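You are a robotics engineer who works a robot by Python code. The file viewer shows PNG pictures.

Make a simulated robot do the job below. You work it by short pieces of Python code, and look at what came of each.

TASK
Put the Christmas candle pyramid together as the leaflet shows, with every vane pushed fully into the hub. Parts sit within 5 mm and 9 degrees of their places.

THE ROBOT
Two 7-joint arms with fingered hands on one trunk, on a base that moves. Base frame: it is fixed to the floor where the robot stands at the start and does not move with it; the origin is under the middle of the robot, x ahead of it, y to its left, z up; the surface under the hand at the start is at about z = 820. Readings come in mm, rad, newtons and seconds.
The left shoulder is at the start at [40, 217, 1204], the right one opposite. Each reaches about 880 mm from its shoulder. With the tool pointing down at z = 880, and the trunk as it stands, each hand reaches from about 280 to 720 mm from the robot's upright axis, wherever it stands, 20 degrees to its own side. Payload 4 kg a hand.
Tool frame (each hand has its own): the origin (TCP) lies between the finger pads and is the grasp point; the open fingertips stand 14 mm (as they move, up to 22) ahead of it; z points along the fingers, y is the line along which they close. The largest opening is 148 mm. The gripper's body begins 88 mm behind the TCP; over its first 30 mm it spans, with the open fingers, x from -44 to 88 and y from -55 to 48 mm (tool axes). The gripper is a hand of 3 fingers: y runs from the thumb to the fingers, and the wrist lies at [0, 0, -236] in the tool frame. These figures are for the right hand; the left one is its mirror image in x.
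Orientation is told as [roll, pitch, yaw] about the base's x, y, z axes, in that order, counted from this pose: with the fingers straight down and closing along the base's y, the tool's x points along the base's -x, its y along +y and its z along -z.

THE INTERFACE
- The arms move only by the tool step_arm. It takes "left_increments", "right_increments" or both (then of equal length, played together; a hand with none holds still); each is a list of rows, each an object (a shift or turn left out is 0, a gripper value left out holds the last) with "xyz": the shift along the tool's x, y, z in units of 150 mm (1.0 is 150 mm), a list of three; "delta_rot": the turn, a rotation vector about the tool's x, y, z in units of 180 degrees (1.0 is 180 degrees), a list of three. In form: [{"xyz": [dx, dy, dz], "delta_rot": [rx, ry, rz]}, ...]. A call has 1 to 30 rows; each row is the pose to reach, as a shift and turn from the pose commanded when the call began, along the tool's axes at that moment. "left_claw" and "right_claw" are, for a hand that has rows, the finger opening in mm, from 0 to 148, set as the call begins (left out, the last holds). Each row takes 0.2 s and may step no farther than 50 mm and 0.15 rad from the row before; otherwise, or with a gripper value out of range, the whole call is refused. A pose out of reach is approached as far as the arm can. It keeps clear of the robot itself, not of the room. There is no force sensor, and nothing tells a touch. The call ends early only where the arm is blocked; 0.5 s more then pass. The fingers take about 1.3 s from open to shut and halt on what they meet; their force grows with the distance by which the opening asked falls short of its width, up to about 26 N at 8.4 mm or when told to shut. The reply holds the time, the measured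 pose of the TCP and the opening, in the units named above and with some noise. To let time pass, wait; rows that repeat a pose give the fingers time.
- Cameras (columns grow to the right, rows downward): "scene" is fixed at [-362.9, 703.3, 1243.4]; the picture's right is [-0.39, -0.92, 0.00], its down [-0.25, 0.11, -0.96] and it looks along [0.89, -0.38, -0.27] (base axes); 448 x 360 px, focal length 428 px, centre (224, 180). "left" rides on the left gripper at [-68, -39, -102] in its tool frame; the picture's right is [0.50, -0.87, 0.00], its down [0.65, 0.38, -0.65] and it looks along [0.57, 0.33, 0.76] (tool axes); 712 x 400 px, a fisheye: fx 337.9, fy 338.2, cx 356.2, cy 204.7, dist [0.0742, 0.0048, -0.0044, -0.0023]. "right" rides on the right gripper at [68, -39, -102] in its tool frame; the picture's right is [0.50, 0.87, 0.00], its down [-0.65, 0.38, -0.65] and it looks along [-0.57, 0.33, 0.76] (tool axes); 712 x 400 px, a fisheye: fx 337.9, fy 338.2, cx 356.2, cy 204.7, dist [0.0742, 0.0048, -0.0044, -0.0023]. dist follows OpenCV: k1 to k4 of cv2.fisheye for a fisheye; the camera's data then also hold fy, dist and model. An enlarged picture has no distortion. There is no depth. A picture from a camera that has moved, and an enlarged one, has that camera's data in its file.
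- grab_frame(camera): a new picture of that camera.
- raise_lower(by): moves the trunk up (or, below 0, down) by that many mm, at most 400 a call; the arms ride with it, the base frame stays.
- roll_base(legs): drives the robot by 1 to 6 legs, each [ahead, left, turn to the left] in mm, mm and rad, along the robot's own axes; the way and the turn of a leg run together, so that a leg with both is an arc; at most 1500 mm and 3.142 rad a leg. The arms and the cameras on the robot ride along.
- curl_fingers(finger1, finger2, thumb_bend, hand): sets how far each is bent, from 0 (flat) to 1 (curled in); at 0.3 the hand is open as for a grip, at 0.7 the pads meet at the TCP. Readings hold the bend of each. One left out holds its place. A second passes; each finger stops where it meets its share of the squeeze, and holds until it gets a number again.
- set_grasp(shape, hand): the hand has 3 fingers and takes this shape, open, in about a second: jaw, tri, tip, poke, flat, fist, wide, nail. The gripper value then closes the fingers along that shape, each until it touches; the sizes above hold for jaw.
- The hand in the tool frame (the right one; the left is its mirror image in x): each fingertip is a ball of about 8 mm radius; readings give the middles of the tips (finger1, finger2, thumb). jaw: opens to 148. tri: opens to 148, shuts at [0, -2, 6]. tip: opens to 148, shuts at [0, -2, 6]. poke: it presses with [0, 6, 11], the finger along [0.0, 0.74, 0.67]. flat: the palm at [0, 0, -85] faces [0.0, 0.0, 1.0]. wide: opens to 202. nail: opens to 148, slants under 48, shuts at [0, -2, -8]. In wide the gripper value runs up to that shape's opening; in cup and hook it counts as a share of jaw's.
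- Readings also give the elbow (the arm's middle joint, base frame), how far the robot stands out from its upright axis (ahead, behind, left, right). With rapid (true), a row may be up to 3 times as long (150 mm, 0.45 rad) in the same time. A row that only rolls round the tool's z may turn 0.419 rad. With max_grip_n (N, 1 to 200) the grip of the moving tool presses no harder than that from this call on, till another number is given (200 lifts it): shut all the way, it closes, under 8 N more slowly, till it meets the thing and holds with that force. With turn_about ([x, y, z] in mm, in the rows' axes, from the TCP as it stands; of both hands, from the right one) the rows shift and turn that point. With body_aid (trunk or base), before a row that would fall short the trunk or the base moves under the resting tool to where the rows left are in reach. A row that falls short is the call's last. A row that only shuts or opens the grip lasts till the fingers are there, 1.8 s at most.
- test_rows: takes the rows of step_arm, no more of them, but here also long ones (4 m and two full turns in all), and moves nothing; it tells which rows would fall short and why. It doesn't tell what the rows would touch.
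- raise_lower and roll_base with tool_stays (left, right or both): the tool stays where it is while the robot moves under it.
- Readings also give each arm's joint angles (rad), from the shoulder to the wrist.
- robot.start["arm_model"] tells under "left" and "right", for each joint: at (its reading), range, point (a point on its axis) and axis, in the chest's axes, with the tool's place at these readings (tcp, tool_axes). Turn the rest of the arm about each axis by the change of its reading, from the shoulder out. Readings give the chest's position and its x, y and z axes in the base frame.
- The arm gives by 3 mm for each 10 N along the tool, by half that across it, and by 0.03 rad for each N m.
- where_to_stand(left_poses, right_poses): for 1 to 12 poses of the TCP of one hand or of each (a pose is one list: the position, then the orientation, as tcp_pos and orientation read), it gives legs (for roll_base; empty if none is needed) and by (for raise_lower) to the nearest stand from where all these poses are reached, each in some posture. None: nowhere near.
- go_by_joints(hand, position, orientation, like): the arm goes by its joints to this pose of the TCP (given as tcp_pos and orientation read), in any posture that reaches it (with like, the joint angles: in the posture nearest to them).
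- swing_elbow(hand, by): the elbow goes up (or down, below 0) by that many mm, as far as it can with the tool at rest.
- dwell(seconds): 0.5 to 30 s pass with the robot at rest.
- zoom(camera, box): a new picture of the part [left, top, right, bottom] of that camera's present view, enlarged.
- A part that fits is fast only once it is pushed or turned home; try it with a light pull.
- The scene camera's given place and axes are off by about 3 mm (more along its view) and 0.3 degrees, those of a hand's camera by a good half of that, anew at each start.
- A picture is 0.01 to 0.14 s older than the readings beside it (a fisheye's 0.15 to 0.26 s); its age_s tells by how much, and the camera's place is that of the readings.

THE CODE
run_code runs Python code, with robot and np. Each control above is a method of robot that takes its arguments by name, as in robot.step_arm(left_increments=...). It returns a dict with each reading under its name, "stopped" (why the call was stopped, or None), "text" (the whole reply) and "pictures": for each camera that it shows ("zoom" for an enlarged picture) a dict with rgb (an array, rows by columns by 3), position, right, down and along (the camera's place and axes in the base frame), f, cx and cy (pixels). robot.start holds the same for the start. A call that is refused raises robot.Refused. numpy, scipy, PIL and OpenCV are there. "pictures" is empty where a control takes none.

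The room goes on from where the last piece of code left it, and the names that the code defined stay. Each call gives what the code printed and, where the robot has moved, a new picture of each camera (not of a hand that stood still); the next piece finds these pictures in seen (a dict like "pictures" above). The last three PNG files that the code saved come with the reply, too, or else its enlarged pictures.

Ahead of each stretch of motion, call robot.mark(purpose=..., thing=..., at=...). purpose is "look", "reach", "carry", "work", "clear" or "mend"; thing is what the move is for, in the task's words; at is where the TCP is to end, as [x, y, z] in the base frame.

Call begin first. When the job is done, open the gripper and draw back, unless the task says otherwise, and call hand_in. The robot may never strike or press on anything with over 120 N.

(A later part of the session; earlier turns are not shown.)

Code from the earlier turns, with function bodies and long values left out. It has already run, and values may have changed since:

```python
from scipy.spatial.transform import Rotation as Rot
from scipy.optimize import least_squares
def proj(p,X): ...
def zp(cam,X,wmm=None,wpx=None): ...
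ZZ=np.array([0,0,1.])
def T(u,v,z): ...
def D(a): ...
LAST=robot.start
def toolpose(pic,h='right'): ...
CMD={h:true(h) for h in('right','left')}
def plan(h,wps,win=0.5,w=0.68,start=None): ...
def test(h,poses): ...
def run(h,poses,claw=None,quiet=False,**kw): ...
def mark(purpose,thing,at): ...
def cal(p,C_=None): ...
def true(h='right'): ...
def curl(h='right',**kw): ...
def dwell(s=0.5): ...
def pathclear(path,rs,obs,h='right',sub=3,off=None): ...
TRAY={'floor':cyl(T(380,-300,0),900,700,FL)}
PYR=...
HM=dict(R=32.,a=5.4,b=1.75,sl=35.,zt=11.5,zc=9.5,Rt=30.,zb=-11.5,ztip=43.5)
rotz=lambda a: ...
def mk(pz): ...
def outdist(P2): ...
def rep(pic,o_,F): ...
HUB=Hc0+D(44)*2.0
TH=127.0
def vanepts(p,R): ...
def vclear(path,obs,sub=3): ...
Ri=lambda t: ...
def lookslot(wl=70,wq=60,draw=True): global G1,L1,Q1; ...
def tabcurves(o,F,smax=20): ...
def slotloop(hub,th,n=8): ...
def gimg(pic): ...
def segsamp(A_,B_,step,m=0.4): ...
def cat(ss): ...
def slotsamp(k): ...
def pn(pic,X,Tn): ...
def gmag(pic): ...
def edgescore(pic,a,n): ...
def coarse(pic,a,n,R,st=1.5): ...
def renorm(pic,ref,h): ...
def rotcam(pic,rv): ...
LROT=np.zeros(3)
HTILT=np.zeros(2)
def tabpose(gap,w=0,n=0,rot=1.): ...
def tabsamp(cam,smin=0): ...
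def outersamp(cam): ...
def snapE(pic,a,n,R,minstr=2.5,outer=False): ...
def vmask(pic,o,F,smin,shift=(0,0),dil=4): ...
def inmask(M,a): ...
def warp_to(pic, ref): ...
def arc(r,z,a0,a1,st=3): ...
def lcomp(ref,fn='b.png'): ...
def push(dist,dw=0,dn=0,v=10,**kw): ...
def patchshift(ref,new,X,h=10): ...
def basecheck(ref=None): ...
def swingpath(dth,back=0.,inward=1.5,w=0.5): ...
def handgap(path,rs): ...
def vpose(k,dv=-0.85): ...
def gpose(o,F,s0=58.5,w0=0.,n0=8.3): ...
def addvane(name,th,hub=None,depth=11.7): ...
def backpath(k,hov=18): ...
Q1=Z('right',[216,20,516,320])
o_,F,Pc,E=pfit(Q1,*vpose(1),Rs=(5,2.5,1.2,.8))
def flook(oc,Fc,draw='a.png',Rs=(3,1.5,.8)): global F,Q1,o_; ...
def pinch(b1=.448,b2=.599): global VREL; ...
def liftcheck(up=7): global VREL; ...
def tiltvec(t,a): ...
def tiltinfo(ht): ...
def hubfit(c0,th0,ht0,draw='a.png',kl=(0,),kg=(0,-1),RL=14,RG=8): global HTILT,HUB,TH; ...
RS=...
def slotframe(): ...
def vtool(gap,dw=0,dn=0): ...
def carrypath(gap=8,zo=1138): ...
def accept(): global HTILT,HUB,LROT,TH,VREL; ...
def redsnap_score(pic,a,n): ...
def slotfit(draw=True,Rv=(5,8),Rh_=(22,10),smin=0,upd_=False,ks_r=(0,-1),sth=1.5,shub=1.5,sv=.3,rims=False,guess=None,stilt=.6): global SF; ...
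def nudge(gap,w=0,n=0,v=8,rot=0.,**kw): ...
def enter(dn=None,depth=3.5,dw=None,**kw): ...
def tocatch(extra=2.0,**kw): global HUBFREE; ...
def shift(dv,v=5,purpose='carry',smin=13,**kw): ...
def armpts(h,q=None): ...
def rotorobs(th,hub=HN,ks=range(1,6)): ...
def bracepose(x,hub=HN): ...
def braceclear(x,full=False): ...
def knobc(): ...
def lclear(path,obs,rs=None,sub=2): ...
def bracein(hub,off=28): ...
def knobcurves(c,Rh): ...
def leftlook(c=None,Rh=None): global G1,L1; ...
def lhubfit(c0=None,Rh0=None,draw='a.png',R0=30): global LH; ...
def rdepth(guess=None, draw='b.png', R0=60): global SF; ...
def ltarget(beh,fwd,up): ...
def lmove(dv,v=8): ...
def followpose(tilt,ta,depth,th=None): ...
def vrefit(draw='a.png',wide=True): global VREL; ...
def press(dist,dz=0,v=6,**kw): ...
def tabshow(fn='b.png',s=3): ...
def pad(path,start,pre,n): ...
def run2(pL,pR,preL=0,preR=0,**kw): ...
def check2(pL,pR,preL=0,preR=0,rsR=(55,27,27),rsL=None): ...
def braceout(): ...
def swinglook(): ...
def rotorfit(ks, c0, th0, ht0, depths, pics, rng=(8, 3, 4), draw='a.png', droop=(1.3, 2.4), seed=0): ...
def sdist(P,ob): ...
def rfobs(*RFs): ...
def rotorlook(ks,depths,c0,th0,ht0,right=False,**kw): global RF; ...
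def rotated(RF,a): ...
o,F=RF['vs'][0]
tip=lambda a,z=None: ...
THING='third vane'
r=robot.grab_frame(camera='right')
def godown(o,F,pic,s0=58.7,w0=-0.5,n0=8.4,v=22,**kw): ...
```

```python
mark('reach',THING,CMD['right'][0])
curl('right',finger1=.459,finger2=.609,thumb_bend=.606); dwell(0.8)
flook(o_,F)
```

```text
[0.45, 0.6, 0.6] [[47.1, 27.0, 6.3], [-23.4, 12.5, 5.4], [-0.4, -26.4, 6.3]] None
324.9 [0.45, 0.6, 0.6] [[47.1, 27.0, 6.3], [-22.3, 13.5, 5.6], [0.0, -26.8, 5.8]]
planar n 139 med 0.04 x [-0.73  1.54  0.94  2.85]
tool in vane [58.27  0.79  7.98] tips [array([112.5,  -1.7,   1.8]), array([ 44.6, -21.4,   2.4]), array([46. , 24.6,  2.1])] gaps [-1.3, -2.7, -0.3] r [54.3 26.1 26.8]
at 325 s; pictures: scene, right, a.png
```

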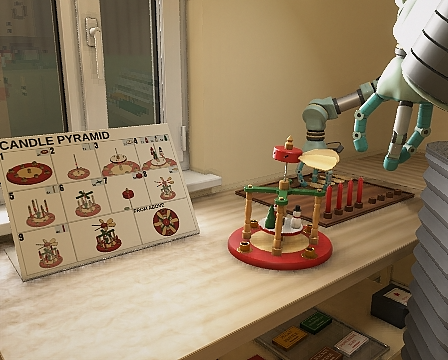

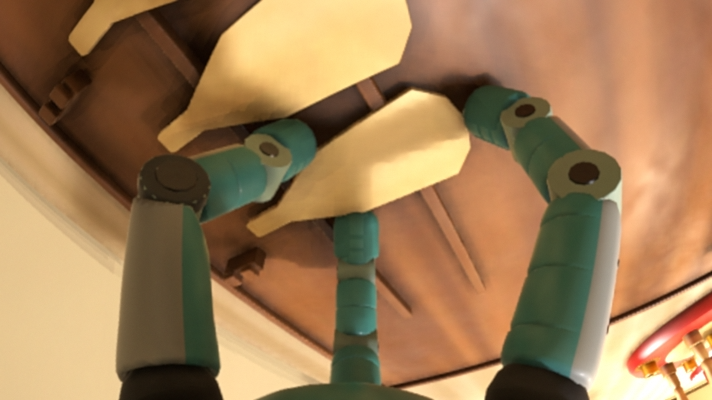

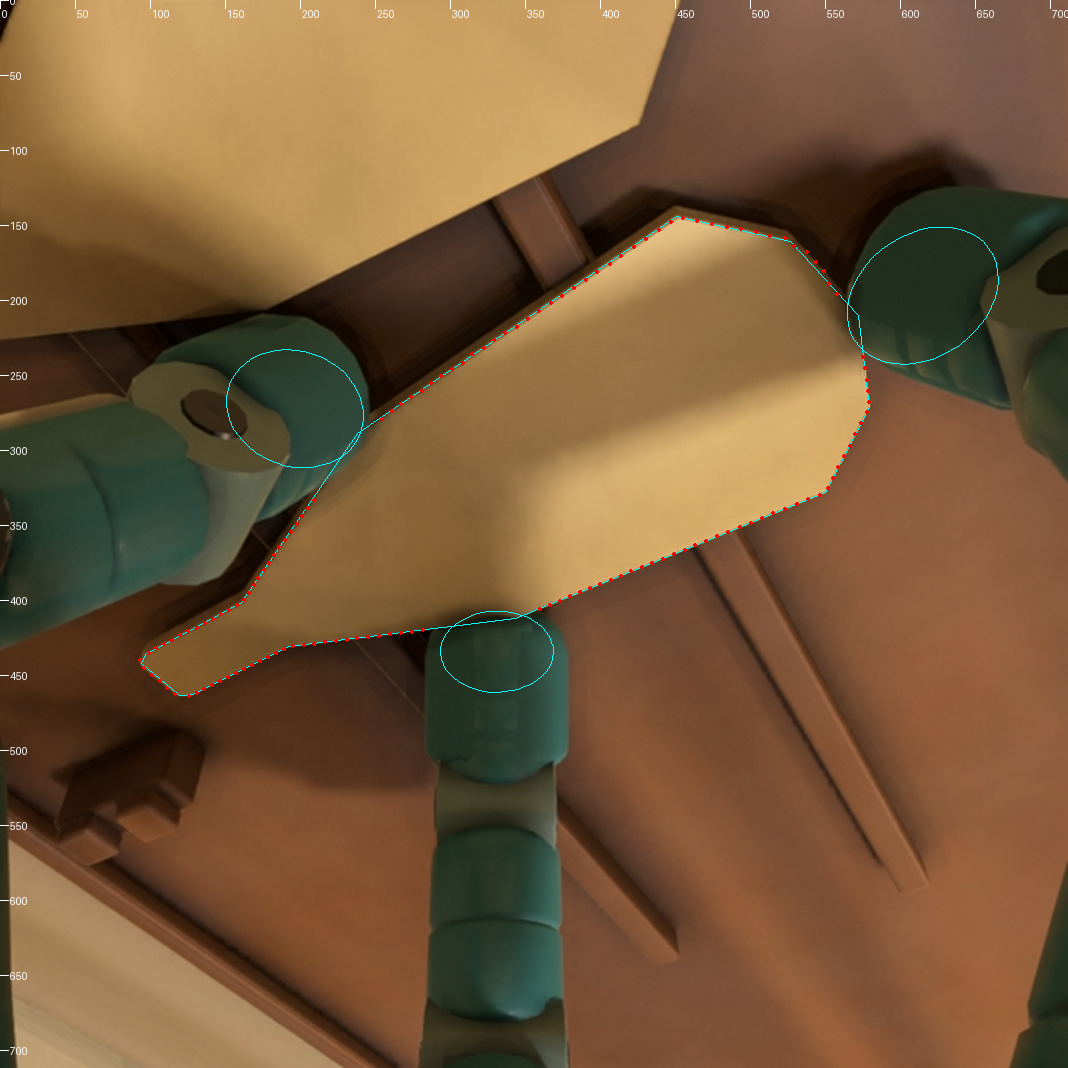

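```python
pt,Rt=toolpose(Q1); VREL=(Rt.T@(o_-pt),Rt.T@F)
liftcheck()
```

```text
t=326.0 right uv=[ 458.64 -336.93] z=848.8 err=[-2.07 -1.26  0.88] rot=[ 0.1   0.21 -0.37] w=56.4 bend=[0.45, 0.6, 0.6] q=[1.473, 1.417, -1.843, 1.337, -1.902, 1.426, 1.339] elbow=[ 236. -484.],1183.8 chest=1199.1 stopped=None
vanefit n 140 med|r| 0.026 out 7 d [ 0.25 -0.24 -0.49] rot [-0.52  1.35 -0.62]
tool in vane [57.81  0.98  8.55] vane rot vs nominal [-0.45  1.49  2.18] tips [array([112.6,  -0.7,   3.7]), array([ 44.5, -21.3,   2.4]), array([45.5, 24.7,  2.6])]
tool in vane [57.81  0.98  8.55] tips [array([112.6,  -0.7,   3.7]), array([ 44.5, -21.3,   2.4]), array([45.5, 24.7,  2.6])] gaps [-1.4, -2.7, 0.0] r [54.6 26.1 26.8]
vane z 841.9 839.4
at 326 s; pictures: scene, right, a.png
```

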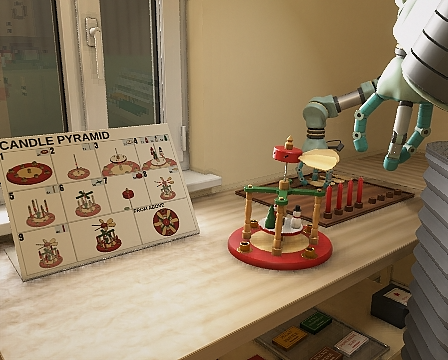

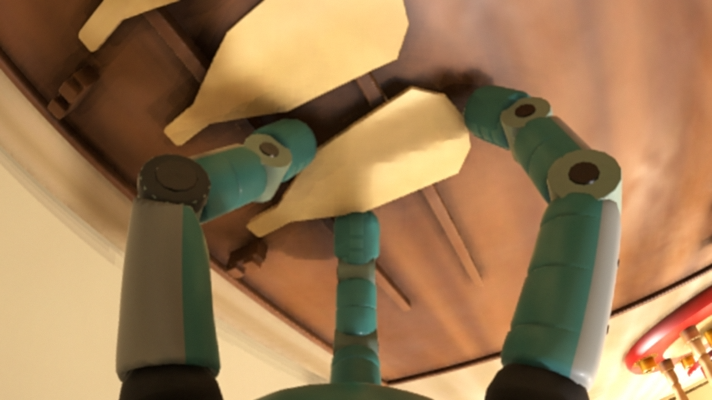

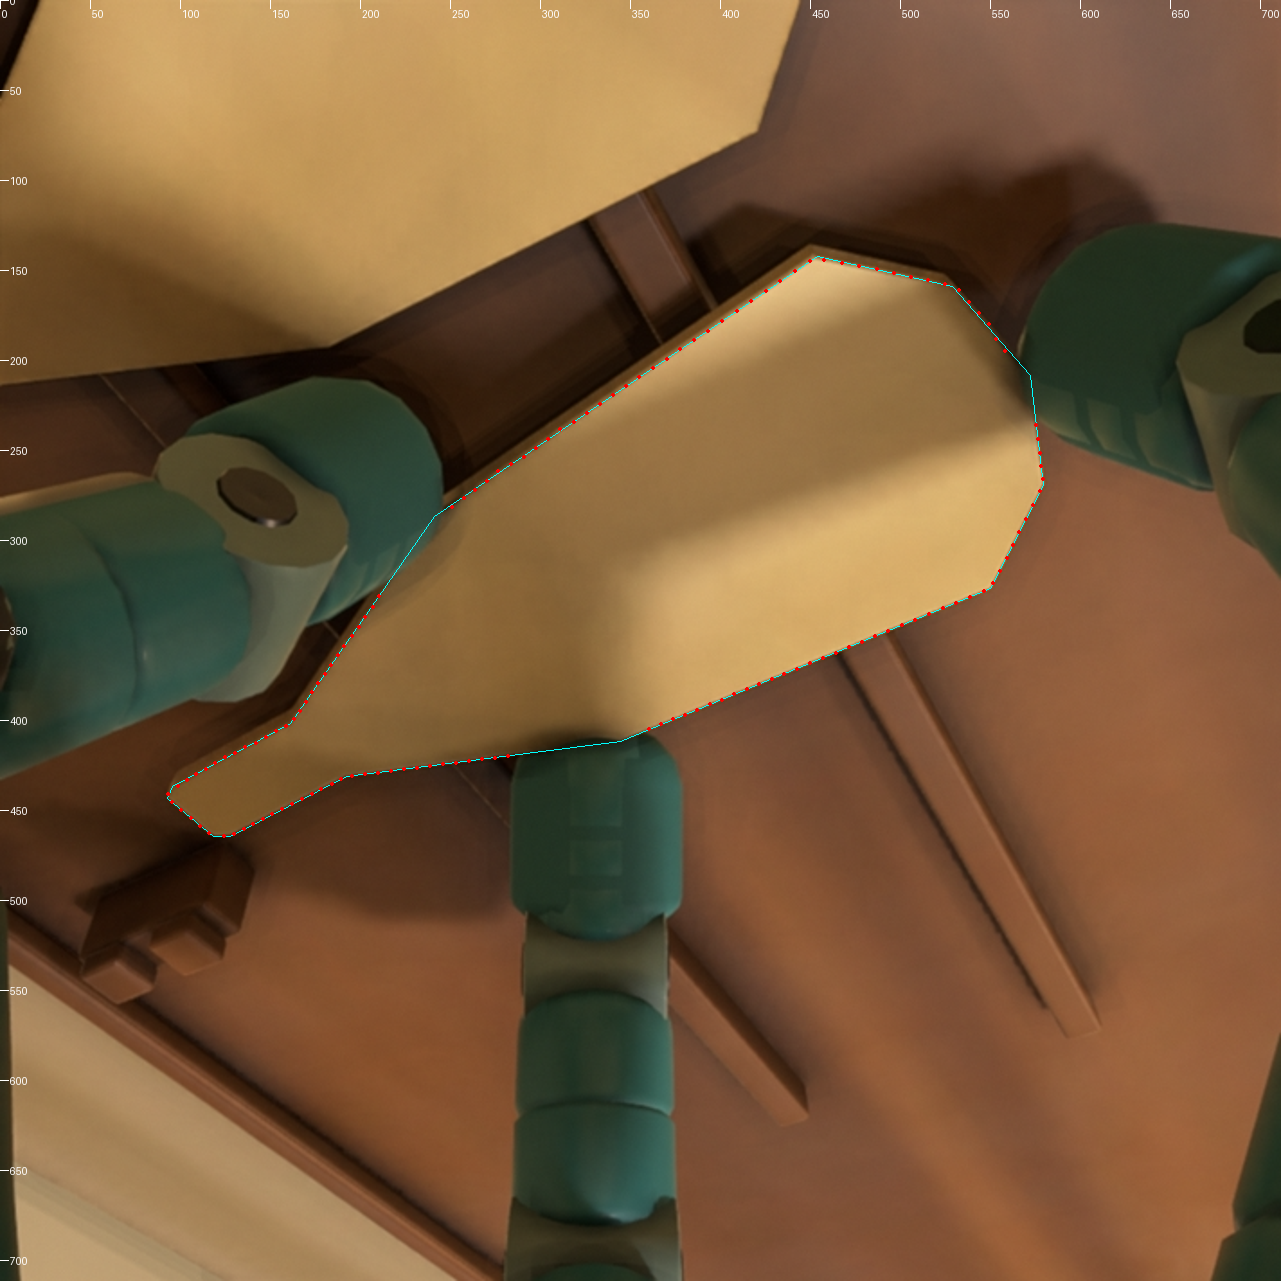

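```python
hubfit(T(171,90,1045),126.2,tiltvec(6.4,224))
path=carrypath()
def robs(ks,c=None,th=None,ht=None,dep={}):
    c=HUB if c is None else c; th=TH if th is None else th; ht=HTILT if ht is None else ht
    Rh=Rot.from_rotvec([*ht,0]).as_matrix()@np.c_[D(th),D(th+90),ZZ]; ob={}
    for k in ks:
        Fs=Rh@rotz(60*k)@RS; ob[f'V{k}']=('plate',c+Fs[:,0]*(32-dep.get(k,18)),Fs)
    ob['hub']=('cyl',c[:2],33,c[2]-15,c[2]+14); ob['knob']=('cyl',c[:2]+Rh[:2,2]*28,10,c[2]+11,c[2]+42); return ob
PYR0={k:v for k,v in PYR.items() if not k.startswith('v0') and k not in('hub','knob')}
OB={**PYR0,**robs((1,2),dep={2:11.7}),**{k:v for k,v in TRAY.items() if k!='floor'}}
print(len(path),test('right',path)); print(pathclear(path,[55,27,27],OB)); print(vclear(path,OB))
```

```text
[(94, 0.77), (27, 0.76), (78, 0.98), (41, 0.94)] hub [175.2  89.6] 1043.0 th 130.3 tilt (9.14, 218.0)
26 rows: every row is in reach
right fingertips at the last pose, as now bent (base frame): [[319.0, 294.0, 1045.0], [386.0, 269.0, 1034.0], [361.0, 237.0, 1055.0]]
26 {'stopped': None, 'text': 'every row is in reach\nright fingertips at the last pose, as now bent (base frame): [[319.0, 294.0, 1045.0], [386.0, 269.0, 1034.0], [361.0, 237.0, 1055.0]]', 'every row is in reach': '', 'right fingertips at the last pose, as now bent (base frame)': [[319.0, 294.0, 1045.0], [386.0, 269.0, 1034.0], [361.0, 237.0, 1055.0]], 'pictures': {}}
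[(30.7, 'knob', 'f2t', 17), (41.6, 'hub', 'f2d', 25), (45.0, 'V1', 'tht', 25), (53.6, 'shaft', 'f2t', 18), (55.3, 'ten2', 'f2t', 25)]
[(4.0, 'hub', 25), (21.0, 'knob', 19), (25.7, 'V1', 25), (31.7, 'shaft', 25)]
at 326 s; pictures: scene, a.png
```

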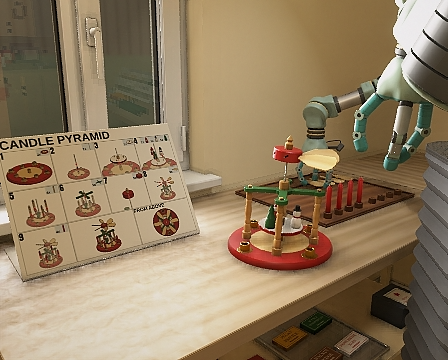

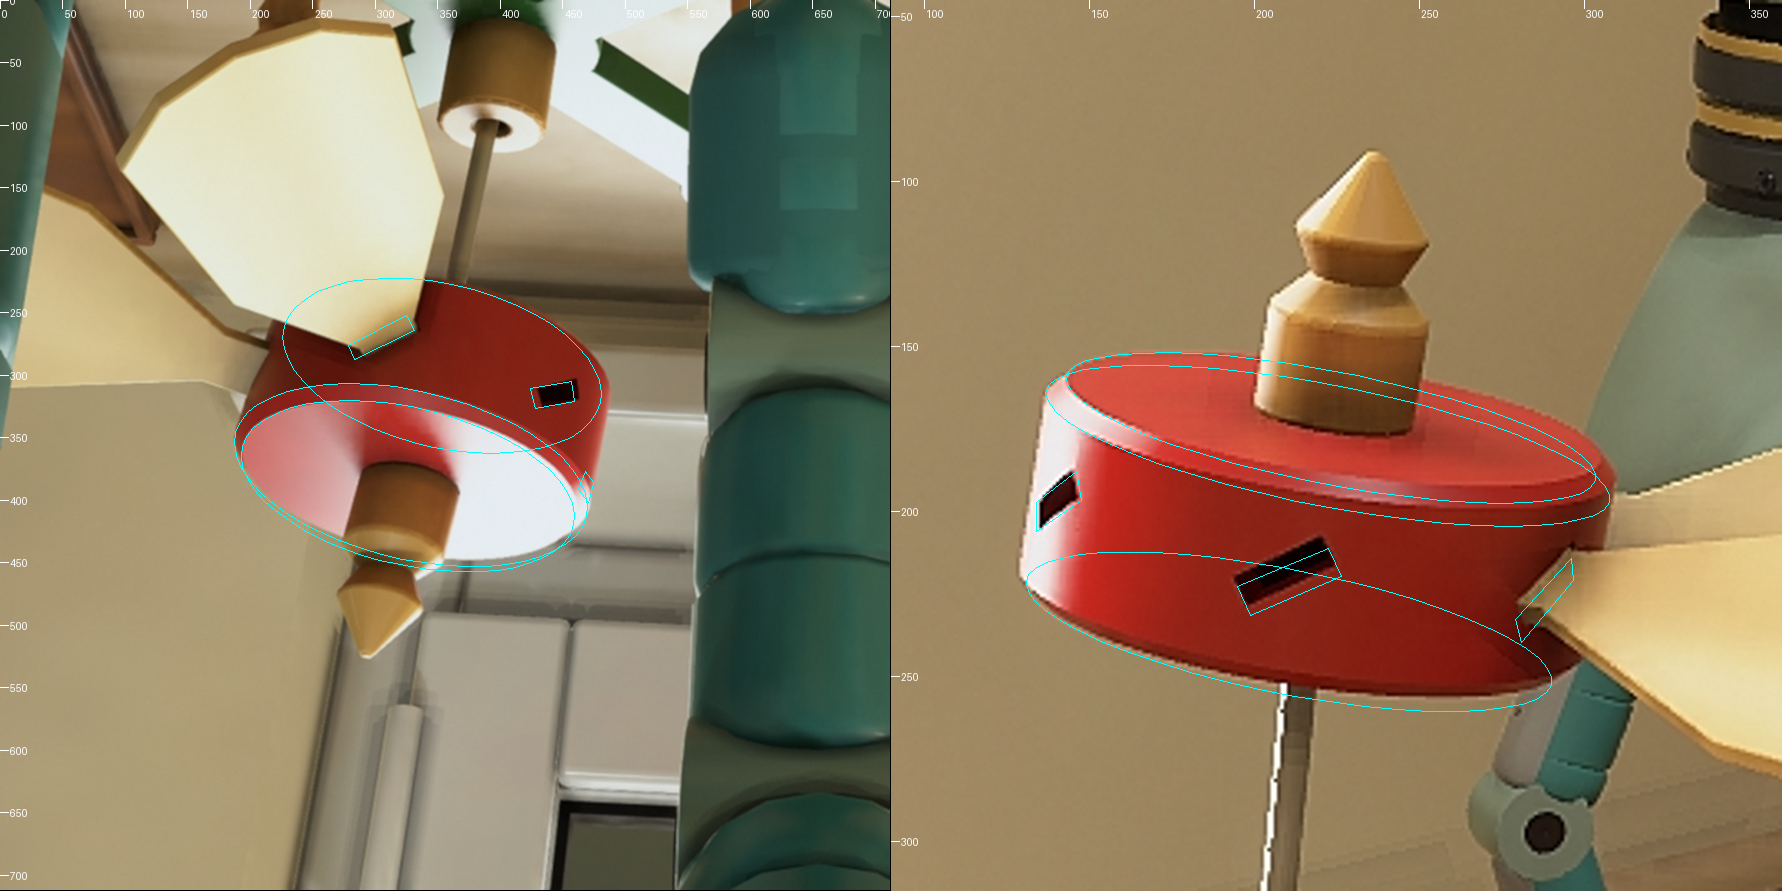

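```python
for c0,th0,t0 in ((T(172,90,1045),126.5,(6.4,224)),(T(173,91,1045),128,(7.5,222)),(T(171,90,1045.3),127,(7.,230))):
    hubfit(c0,th0,tiltvec(*t0),RL=6,RG=4)
print(HM, RS.round(3))
```

```text
numpy/_core/fromnumeric.py:3860: RuntimeWarning: Mean of empty slice.
  return _methods._mean(a, axis=axis, dtype=dtype,
numpy/_core/_methods.py:144: RuntimeWarning: invalid value encountered in scalar divide
  ret = ret.dtype.type(ret / rcount)
[(45, 1.44), (0, nan), (172, 0.24), (72, 0.24)] hub [174.5  89.4] 1044.0 th 128.0 tilt (6.7, 220.0)
[(55, 1.37), (4, 1.83), (172, 0.26), (71, 0.23)] hub [174.5  89.4] 1044.0 th 127.9 tilt (6.7, 220.0)
[(47, 1.32), (5, 0.72), (172, 0.25), (71, 0.2)] hub [174.5  89.4] 1044.0 th 128.0 tilt (6.73, 220.0)
{'R': 32.0, 'a': 5.4, 'b': 1.72, 'sl': 35.3, 'zt': 11.1, 'zc': 9.05, 'Rt': 30.05, 'zb': -12.9, 'ztip': 41.1} [[ 1.    0.    0.  ]
 [ 0.    0.82 -0.58]
 [ 0.    0.58  0.82]]
at 326 s; pictures: a.png
```

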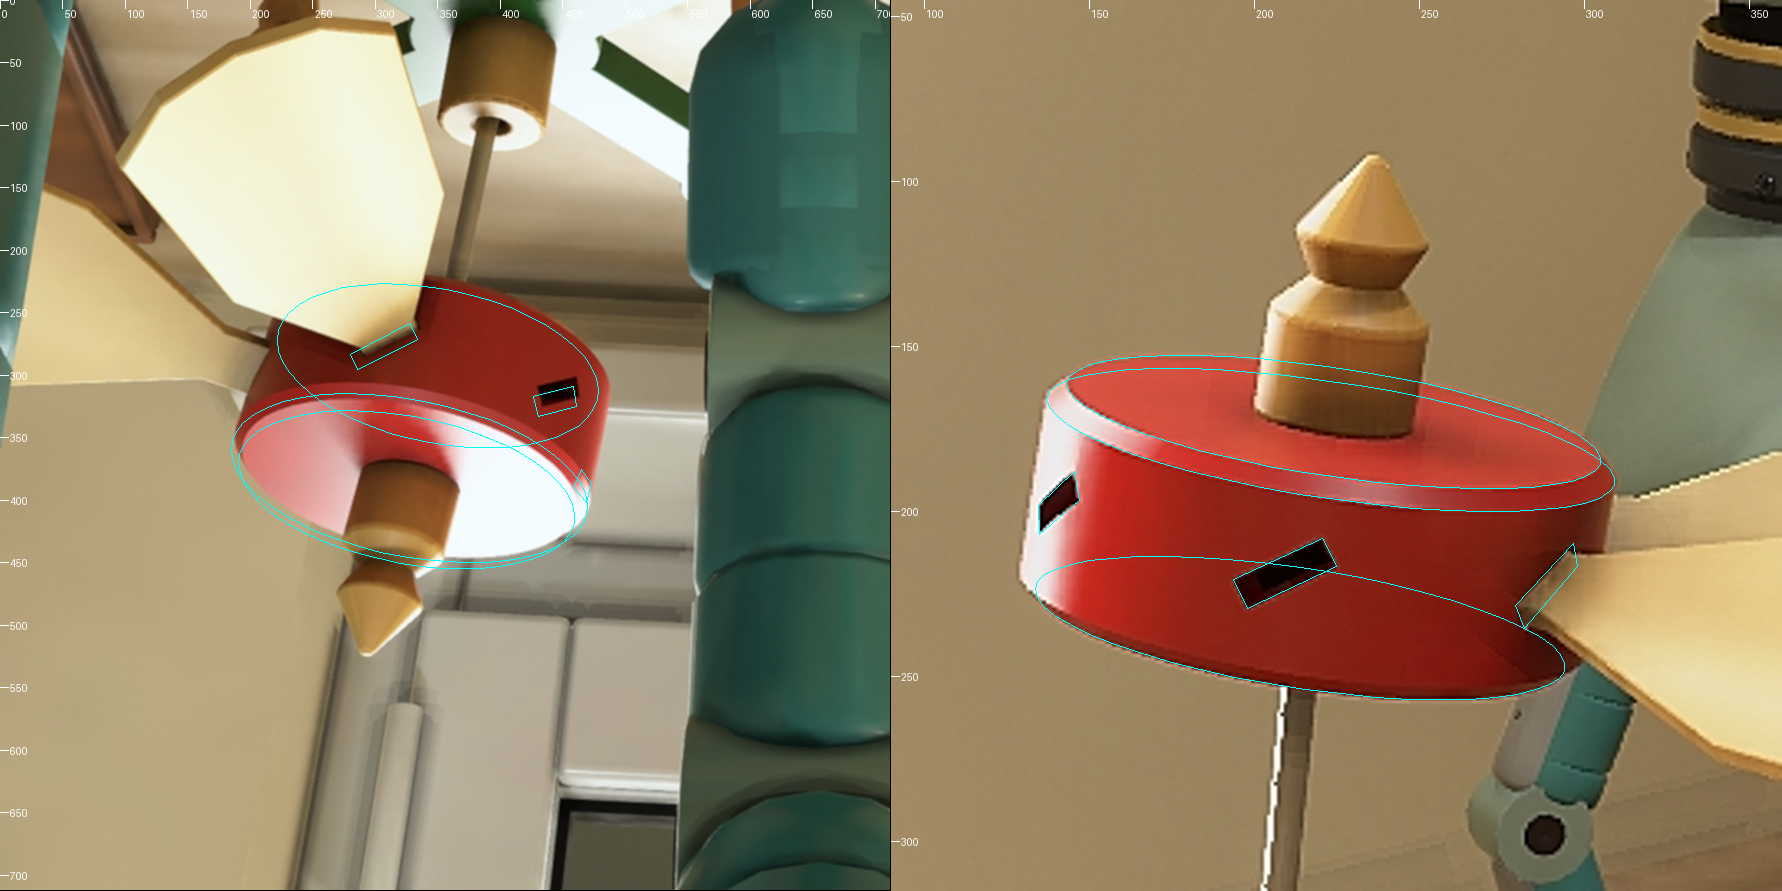

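```python
def lalign(c=None,th=None,ht=None,ks=(0,)):
    global LROT
    c=HUB if c is None else c; th=TH if th is None else th; ht=HTILT if ht is None else ht
    Rh=Rot.from_rotvec([*ht,0]).as_matrix()@np.c_[D(th),D(th+90),ZZ]
    true('left'); Lz=cal(zp('left',c+D(127)*10,wpx=125)); P3,T3=cat([arc(HM['Rt'],HM['zt'],-100,190,4),arc(32,HM['zc'],-10,110,4)]+[slotsamp(k) for k in ks])
    x=np.zeros(3)
    for stage,Rp in enumerate((4,3,2.5)):
        Lx=rotcam(Lz,LROT+np.radians(x)); a,n=pn(Lx,c+P3@Rh.T,T3@Rh.T)
        if stage==0: a=a+coarse(Lx,a,n,20,1)
        e,ok=snapE(Lx,a,n,Rp,minstr=1.5)
        def res(x):
            r=((proj(rotcam(Lz,LROT+np.radians(x)),c+P3[ok]@Rh.T)-e[ok])*n[ok]).sum(1)/.6; return np.r_[np.sign(r)*np.sqrt(2*(np.sqrt(1+r*r)-1)),x/.4]
        s=least_squares(res,x); x=s.x
    LROT=LROT+np.radians(x); print('lrot',np.degrees(LROT).round(2),'x',x.round(2),'n',ok.sum(),'med',np.median(np.abs(s.fun)).round(2))
lalign()
hubfit(HUB,TH,HTILT,RL=3,RG=2)
path=carrypath()
OB={**PYR0,**robs((1,2),dep={2:11.7}),**{k:v for k,v in TRAY.items() if k!='floor'}}
test('right',path); print(pathclear(path,[55,27,27],OB)); print(vclear(path,OB))
```

```text
lrot [0.15 0.03 0.15] x [-0.42 -0.32  0.13] n 127 med 0.2
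[(129, 0.26), (36, 0.26), (173, 0.29), (72, 0.2)] hub [174.5  89.3] 1044.0 th 127.9 tilt (6.7, 220.0)
26 rows: every row is in reach
right fingertips at the last pose, as now bent (base frame): [[323.0, 299.0, 1047.0], [388.0, 271.0, 1035.0], [362.0, 240.0, 1057.0]]
[(30.4, 'knob', 'f2t', 17), (41.6, 'hub', 'f2d', 25), (45.0, 'V1', 'tht', 25), (54.1, 'shaft', 'f2t', 18), (56.4, 'ten2', 'f2t', 25)]
[(4.1, 'hub', 25), (21.0, 'knob', 19), (25.8, 'V1', 25), (31.6, 'shaft', 25)]
at 326 s; pictures: scene, a.png
```

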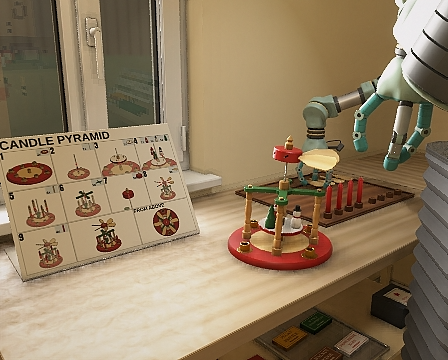

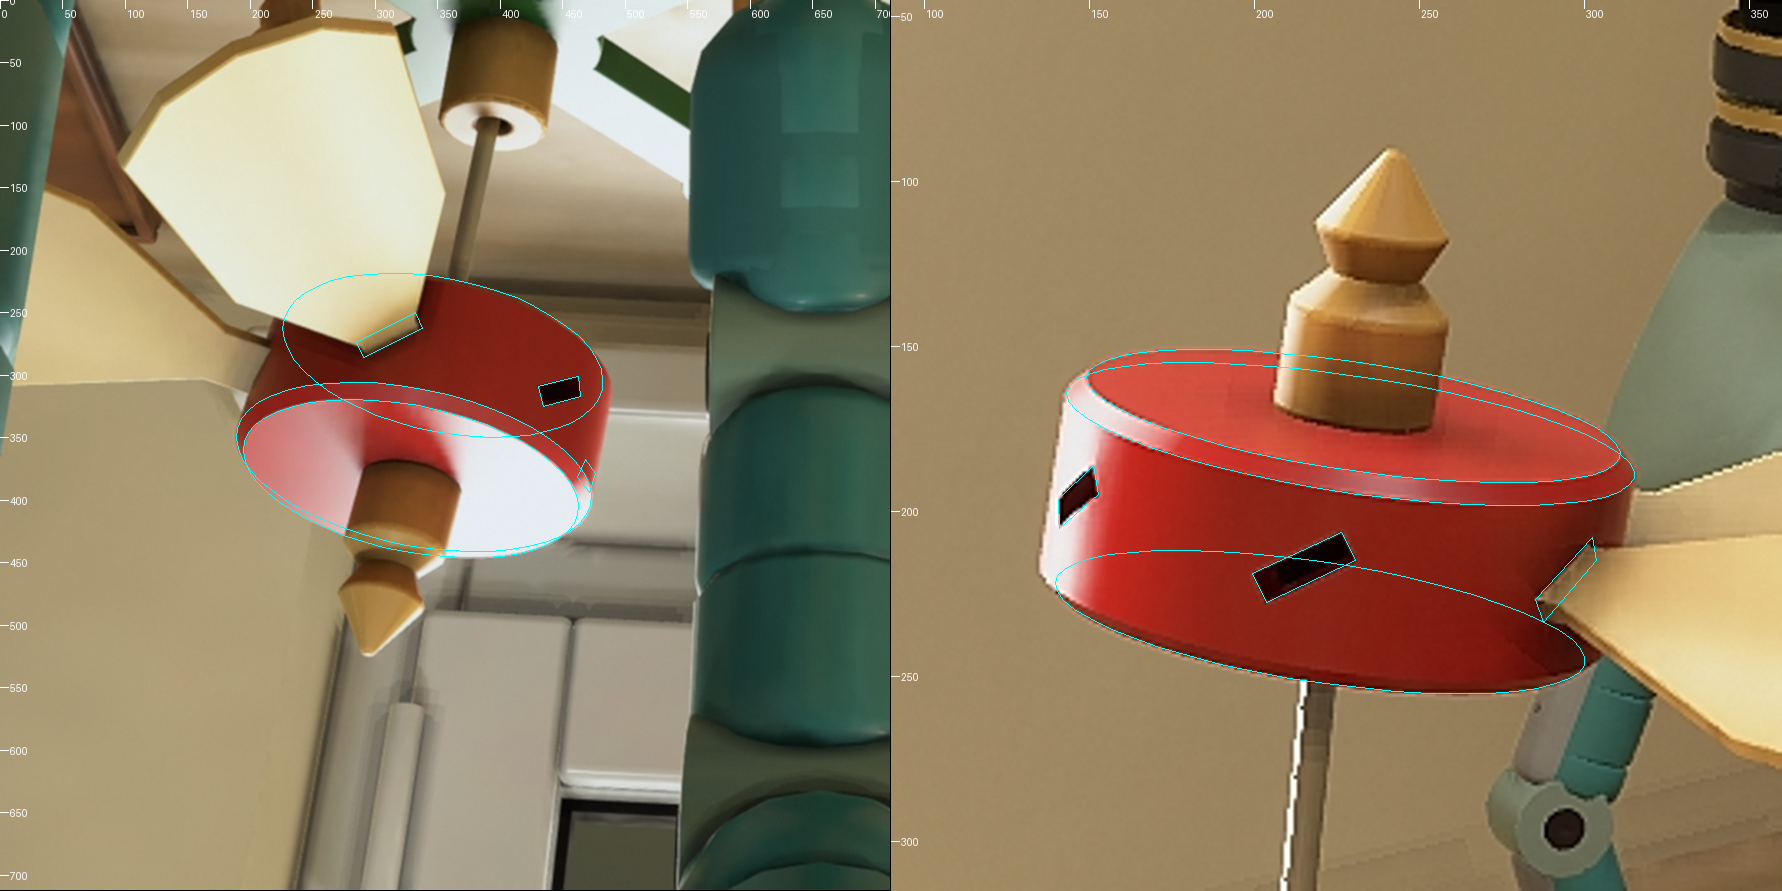

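```python
path=carrypath(gap=7); mark('carry',THING,path[-1][0]); run('right',path)
vrefit(wide=False,draw='b.png')
d,rv=slotfit(Rv=(6,16),shub=2.5)
```

```text
t=331.8 right uv=[117.47 168.57] z=1052.2 err=[-2.08  0.92  2.35] rot=[ 0.46  0.08 -0.21] w=56.4 bend=[0.45, 0.6, 0.6] q=[1.696, 0.15, -1.599, 0.993, -1.906, 2.374, 2.827] elbow=[193. -53.],1243.4 chest=1196.5 stopped=None
vane moved [-0.3  -0.52 -0.41  0.14 -1.01  0.72] n 88 med 0.35
tool in vane [58.28  1.05  8.28] tips [array([112.9,  -1.3,   2.4]), array([ 44.6, -21.1,   2.5]), array([46.1, 24.9,  2.5])] gaps [-1.0, -3.0, -0.0] r [54.6 26.1 26.8]
vane az 127.9 pitch 1.7 slant 28.5 z at mouth 1043.0
n/med [(64, 0.2), (43, 0.97), (51, 0.3), (17, 1.42), (77, 0.95), (82, 0.53), (34, 0.12), (31, 0.16)]
x [-4.15  1.03  3.88 -0.37 -0.17 -0.06 -0.05  0.22  0.3   0.14  0.3  -0.29  0.21 -0.    0.12]
TAB gap 3.37 w -3.63 n -3.21 rot(roll,pitch,yaw) [-0.08 -0.99  0.77] hub uv [170.74  91.37] z 1047.83 th 127.55 tilt (6.6, 218.0)
at 332 s; pictures: scene, right, b.png, a.png
```

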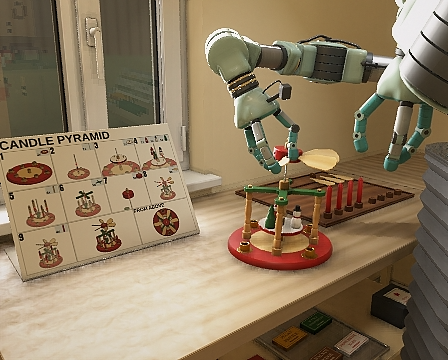

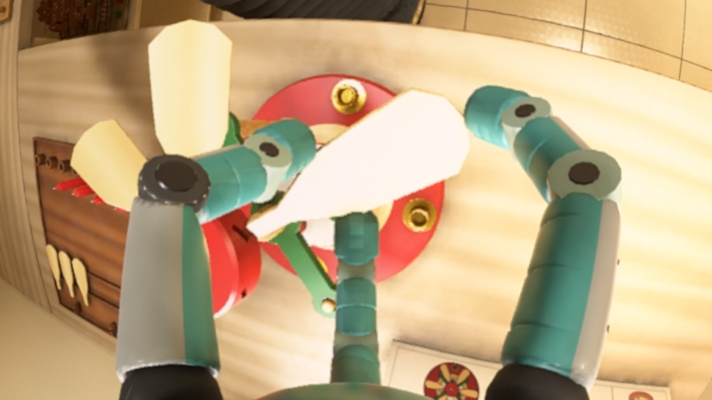

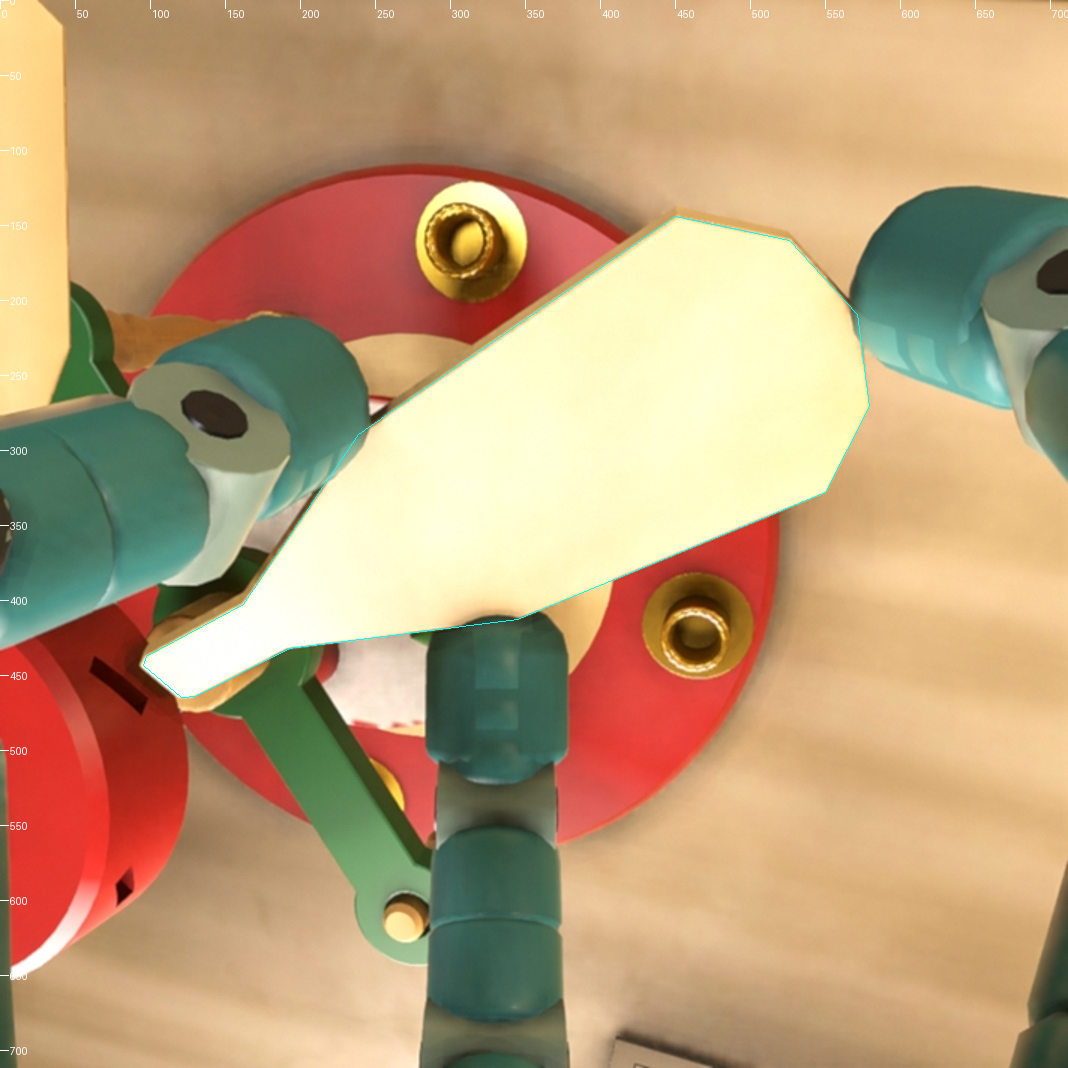

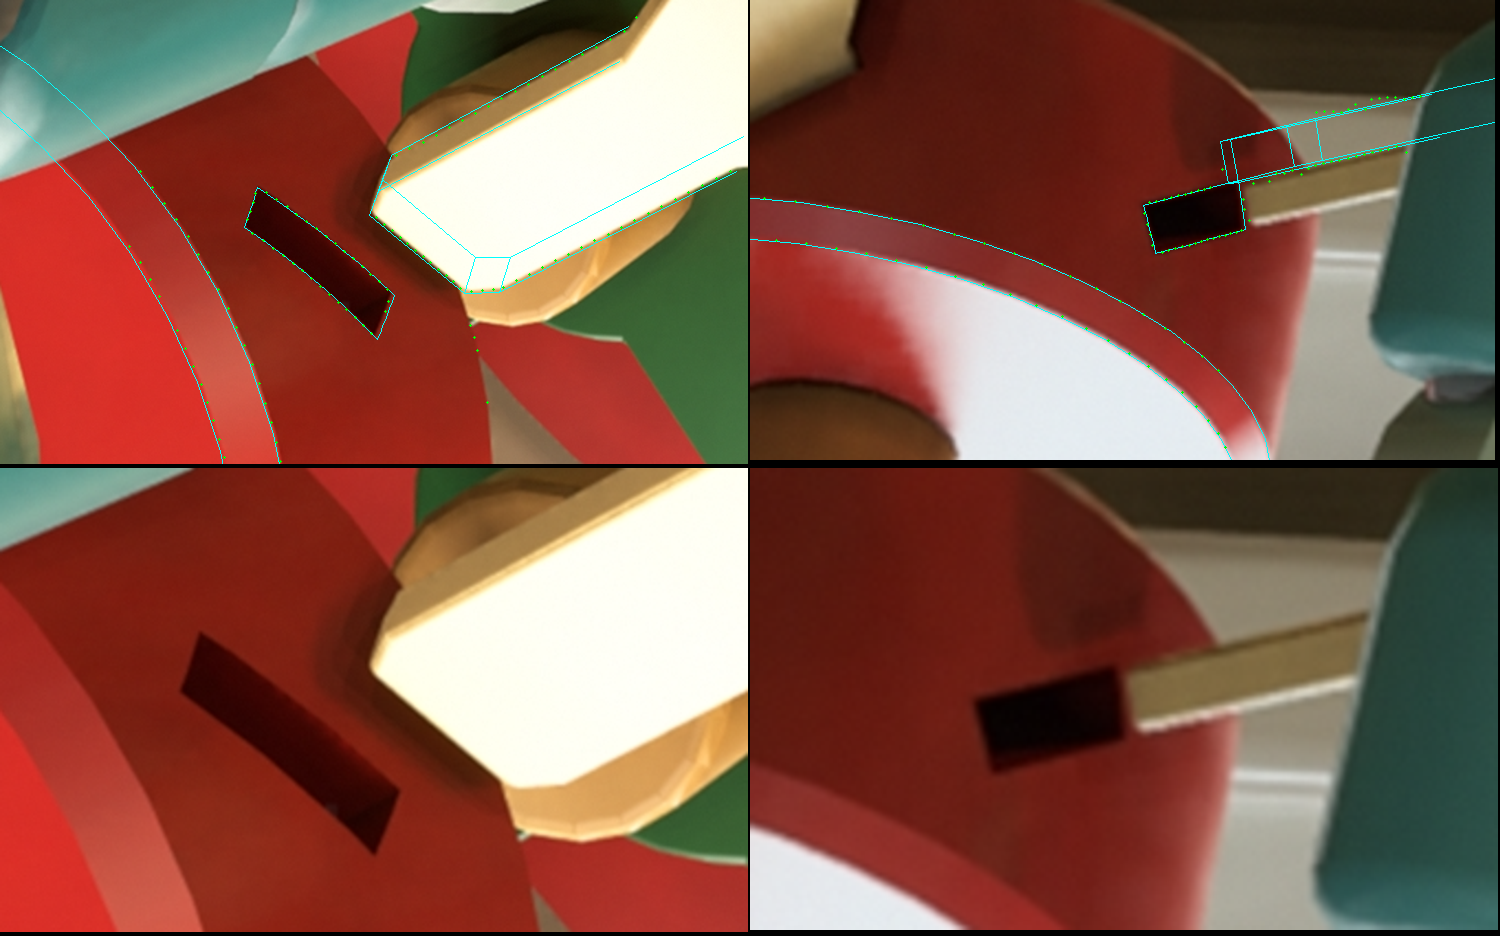

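```python
LROT=np.radians([0.57,0.35,0.02])
d,rv=slotfit(Rv=(6,20),shub=2.5,Rh_=(22,20))
```

```text
n/med [(64, 0.12), (42, 0.7), (51, 0.48), (12, 0.55), (108, 0.3), (97, 0.45), (36, 0.24), (31, 0.18)]
x [-1.77 -0.73 -0.16 -0.31  0.23  0.37 -0.    0.23  0.35  0.4   0.35 -0.35  0.    0.12 -0.2 ]
TAB gap 6.37 w -1.79 n 0.08 rot(roll,pitch,yaw) [ 0.23 -0.48  0.35] hub uv [172.61  89.08] z 1043.80 th 127.61 tilt (6.68, 223.0)
at 332 s; pictures: a.png
```

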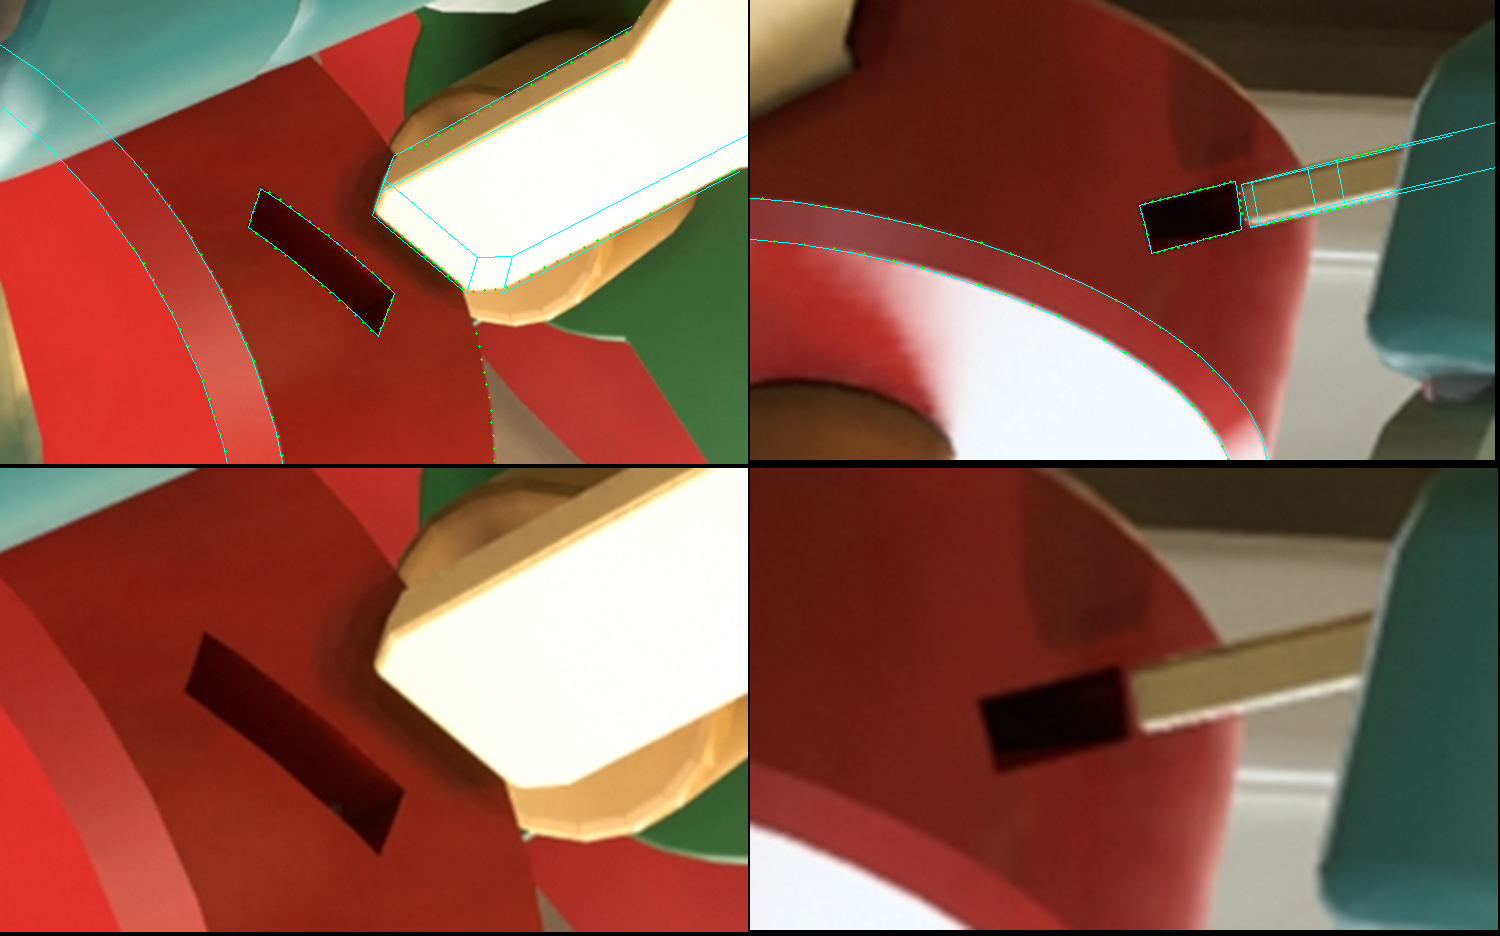

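```python
nudge(1.3,0,0,Rv=(6,10))
```

```text
t=333.9 right uv=[118.37 161.26] z=1052.1 err=[-2.41 -1.55  1.55] rot=[-0.07  0.19 -0.06] w=56.4 bend=[0.45, 0.6, 0.6] q=[1.695, 0.171, -1.595, 1.028, -1.901, 2.377, 2.84] elbow=[204. -61.],1242.2 chest=1196.5 stopped=None
n/med [(67, 0.11), (36, 0.69), (51, 0.47), (6, 1.32), (94, 0.3), (97, 0.45), (18, 0.17), (3, 0.51)]
x [-0.18  0.78 -0.34 -0.06  0.09  0.11  0.04 -0.01  0.06  0.22 -0.01  0.04  0.09  0.07  0.12]
TAB gap -0.20 w 2.01 n -1.19 rot(roll,pitch,yaw) [ 0.9  -0.14  0.35] hub uv [172.63  89.88] z 1043.45 th 127.55 tilt (6.71, 224.0)
asked [-5.07  1.79 -0.08] got [-6.57  3.8  -1.27]
at 334 s; pictures: scene, right, a.png
```

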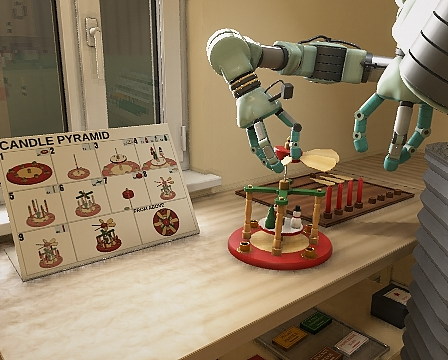

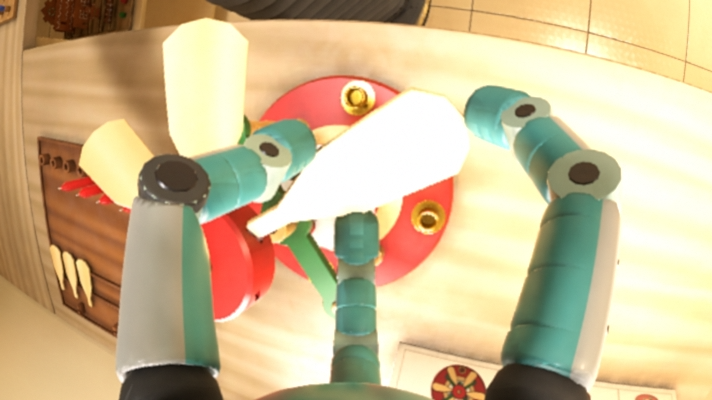

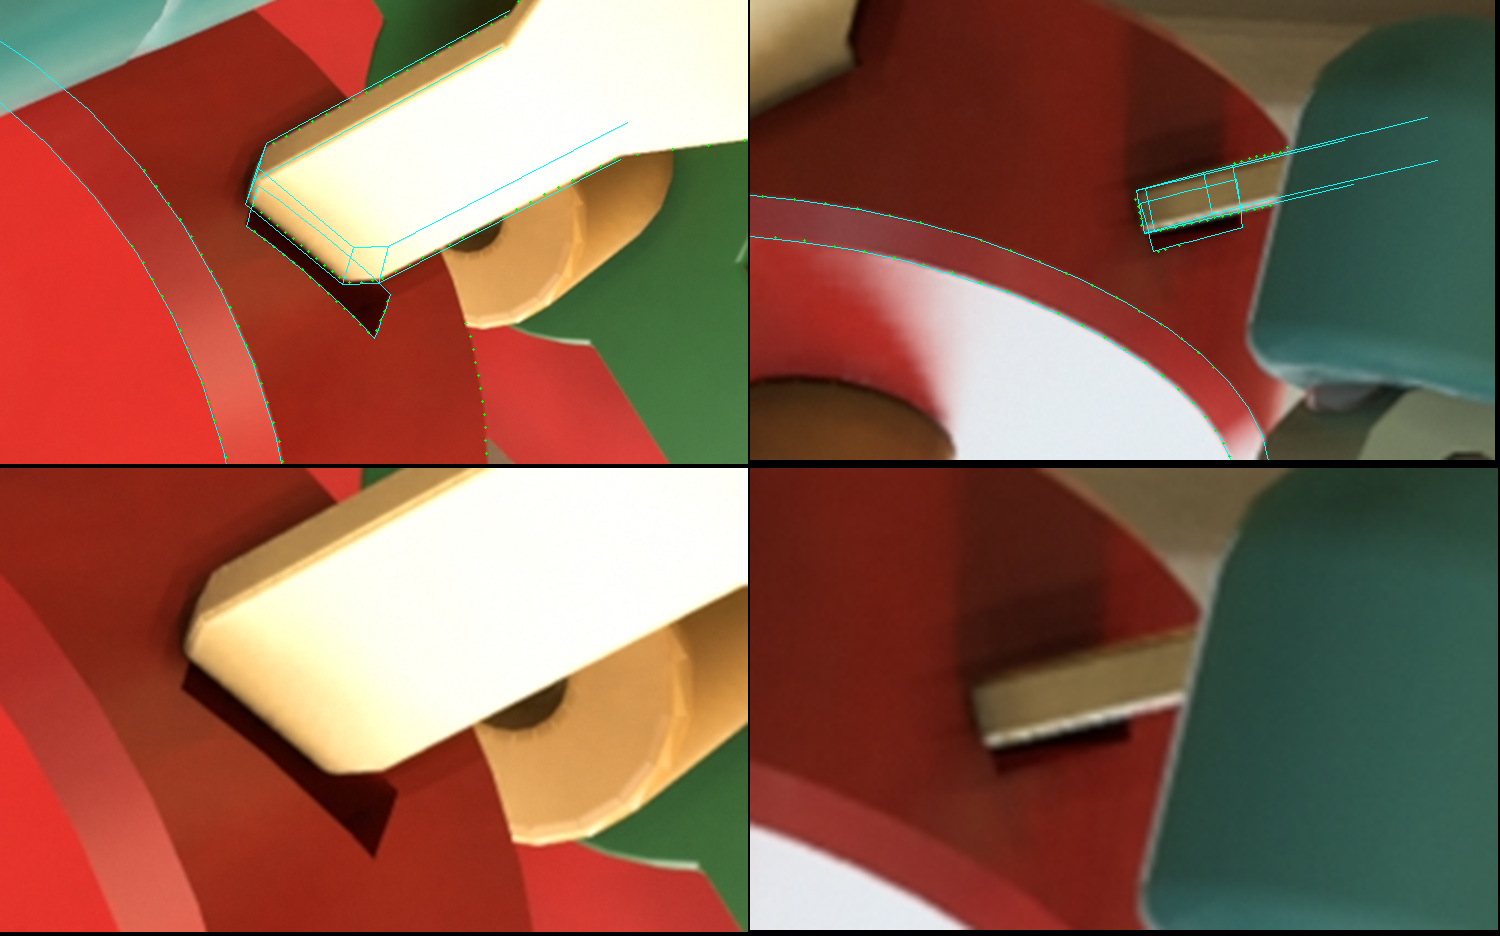

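```python
nudge(0.6,0.3,0.0,Rv=(6,10))
```

```text
t=334.9 right uv=[120.35 162.43] z=1052.9 err=[-1.42 -2.05  2.03] rot=[-0.07  0.25 -0.23] w=56.4 bend=[0.45, 0.6, 0.6] q=[1.696, 0.166, -1.602, 1.011, -1.901, 2.381, 2.826] elbow=[204. -59.],1243.0 chest=1196.5 stopped=None
n/med [(66, 0.12), (37, 0.87), (51, 0.53), (9, 1.42), (81, 0.46), (98, 0.49), (22, 0.23), (4, 0.35)]
x [ 1.21  1.16  1.08  0.    0.17  0.03 -0.02  0.07 -0.   -0.25 -0.04  0.01  0.17 -0.15  0.09]
TAB gap 0.04 w 0.63 n -1.10 rot(roll,pitch,yaw) [ 0.88 -0.18  0.24] hub uv [174.09  90.71] z 1044.53 th 127.55 tilt (6.83, 225.0)
asked [ 0.8  -1.71  1.19] got [ 0.24 -1.38  0.08]
at 335 s; pictures: scene, a.png
```

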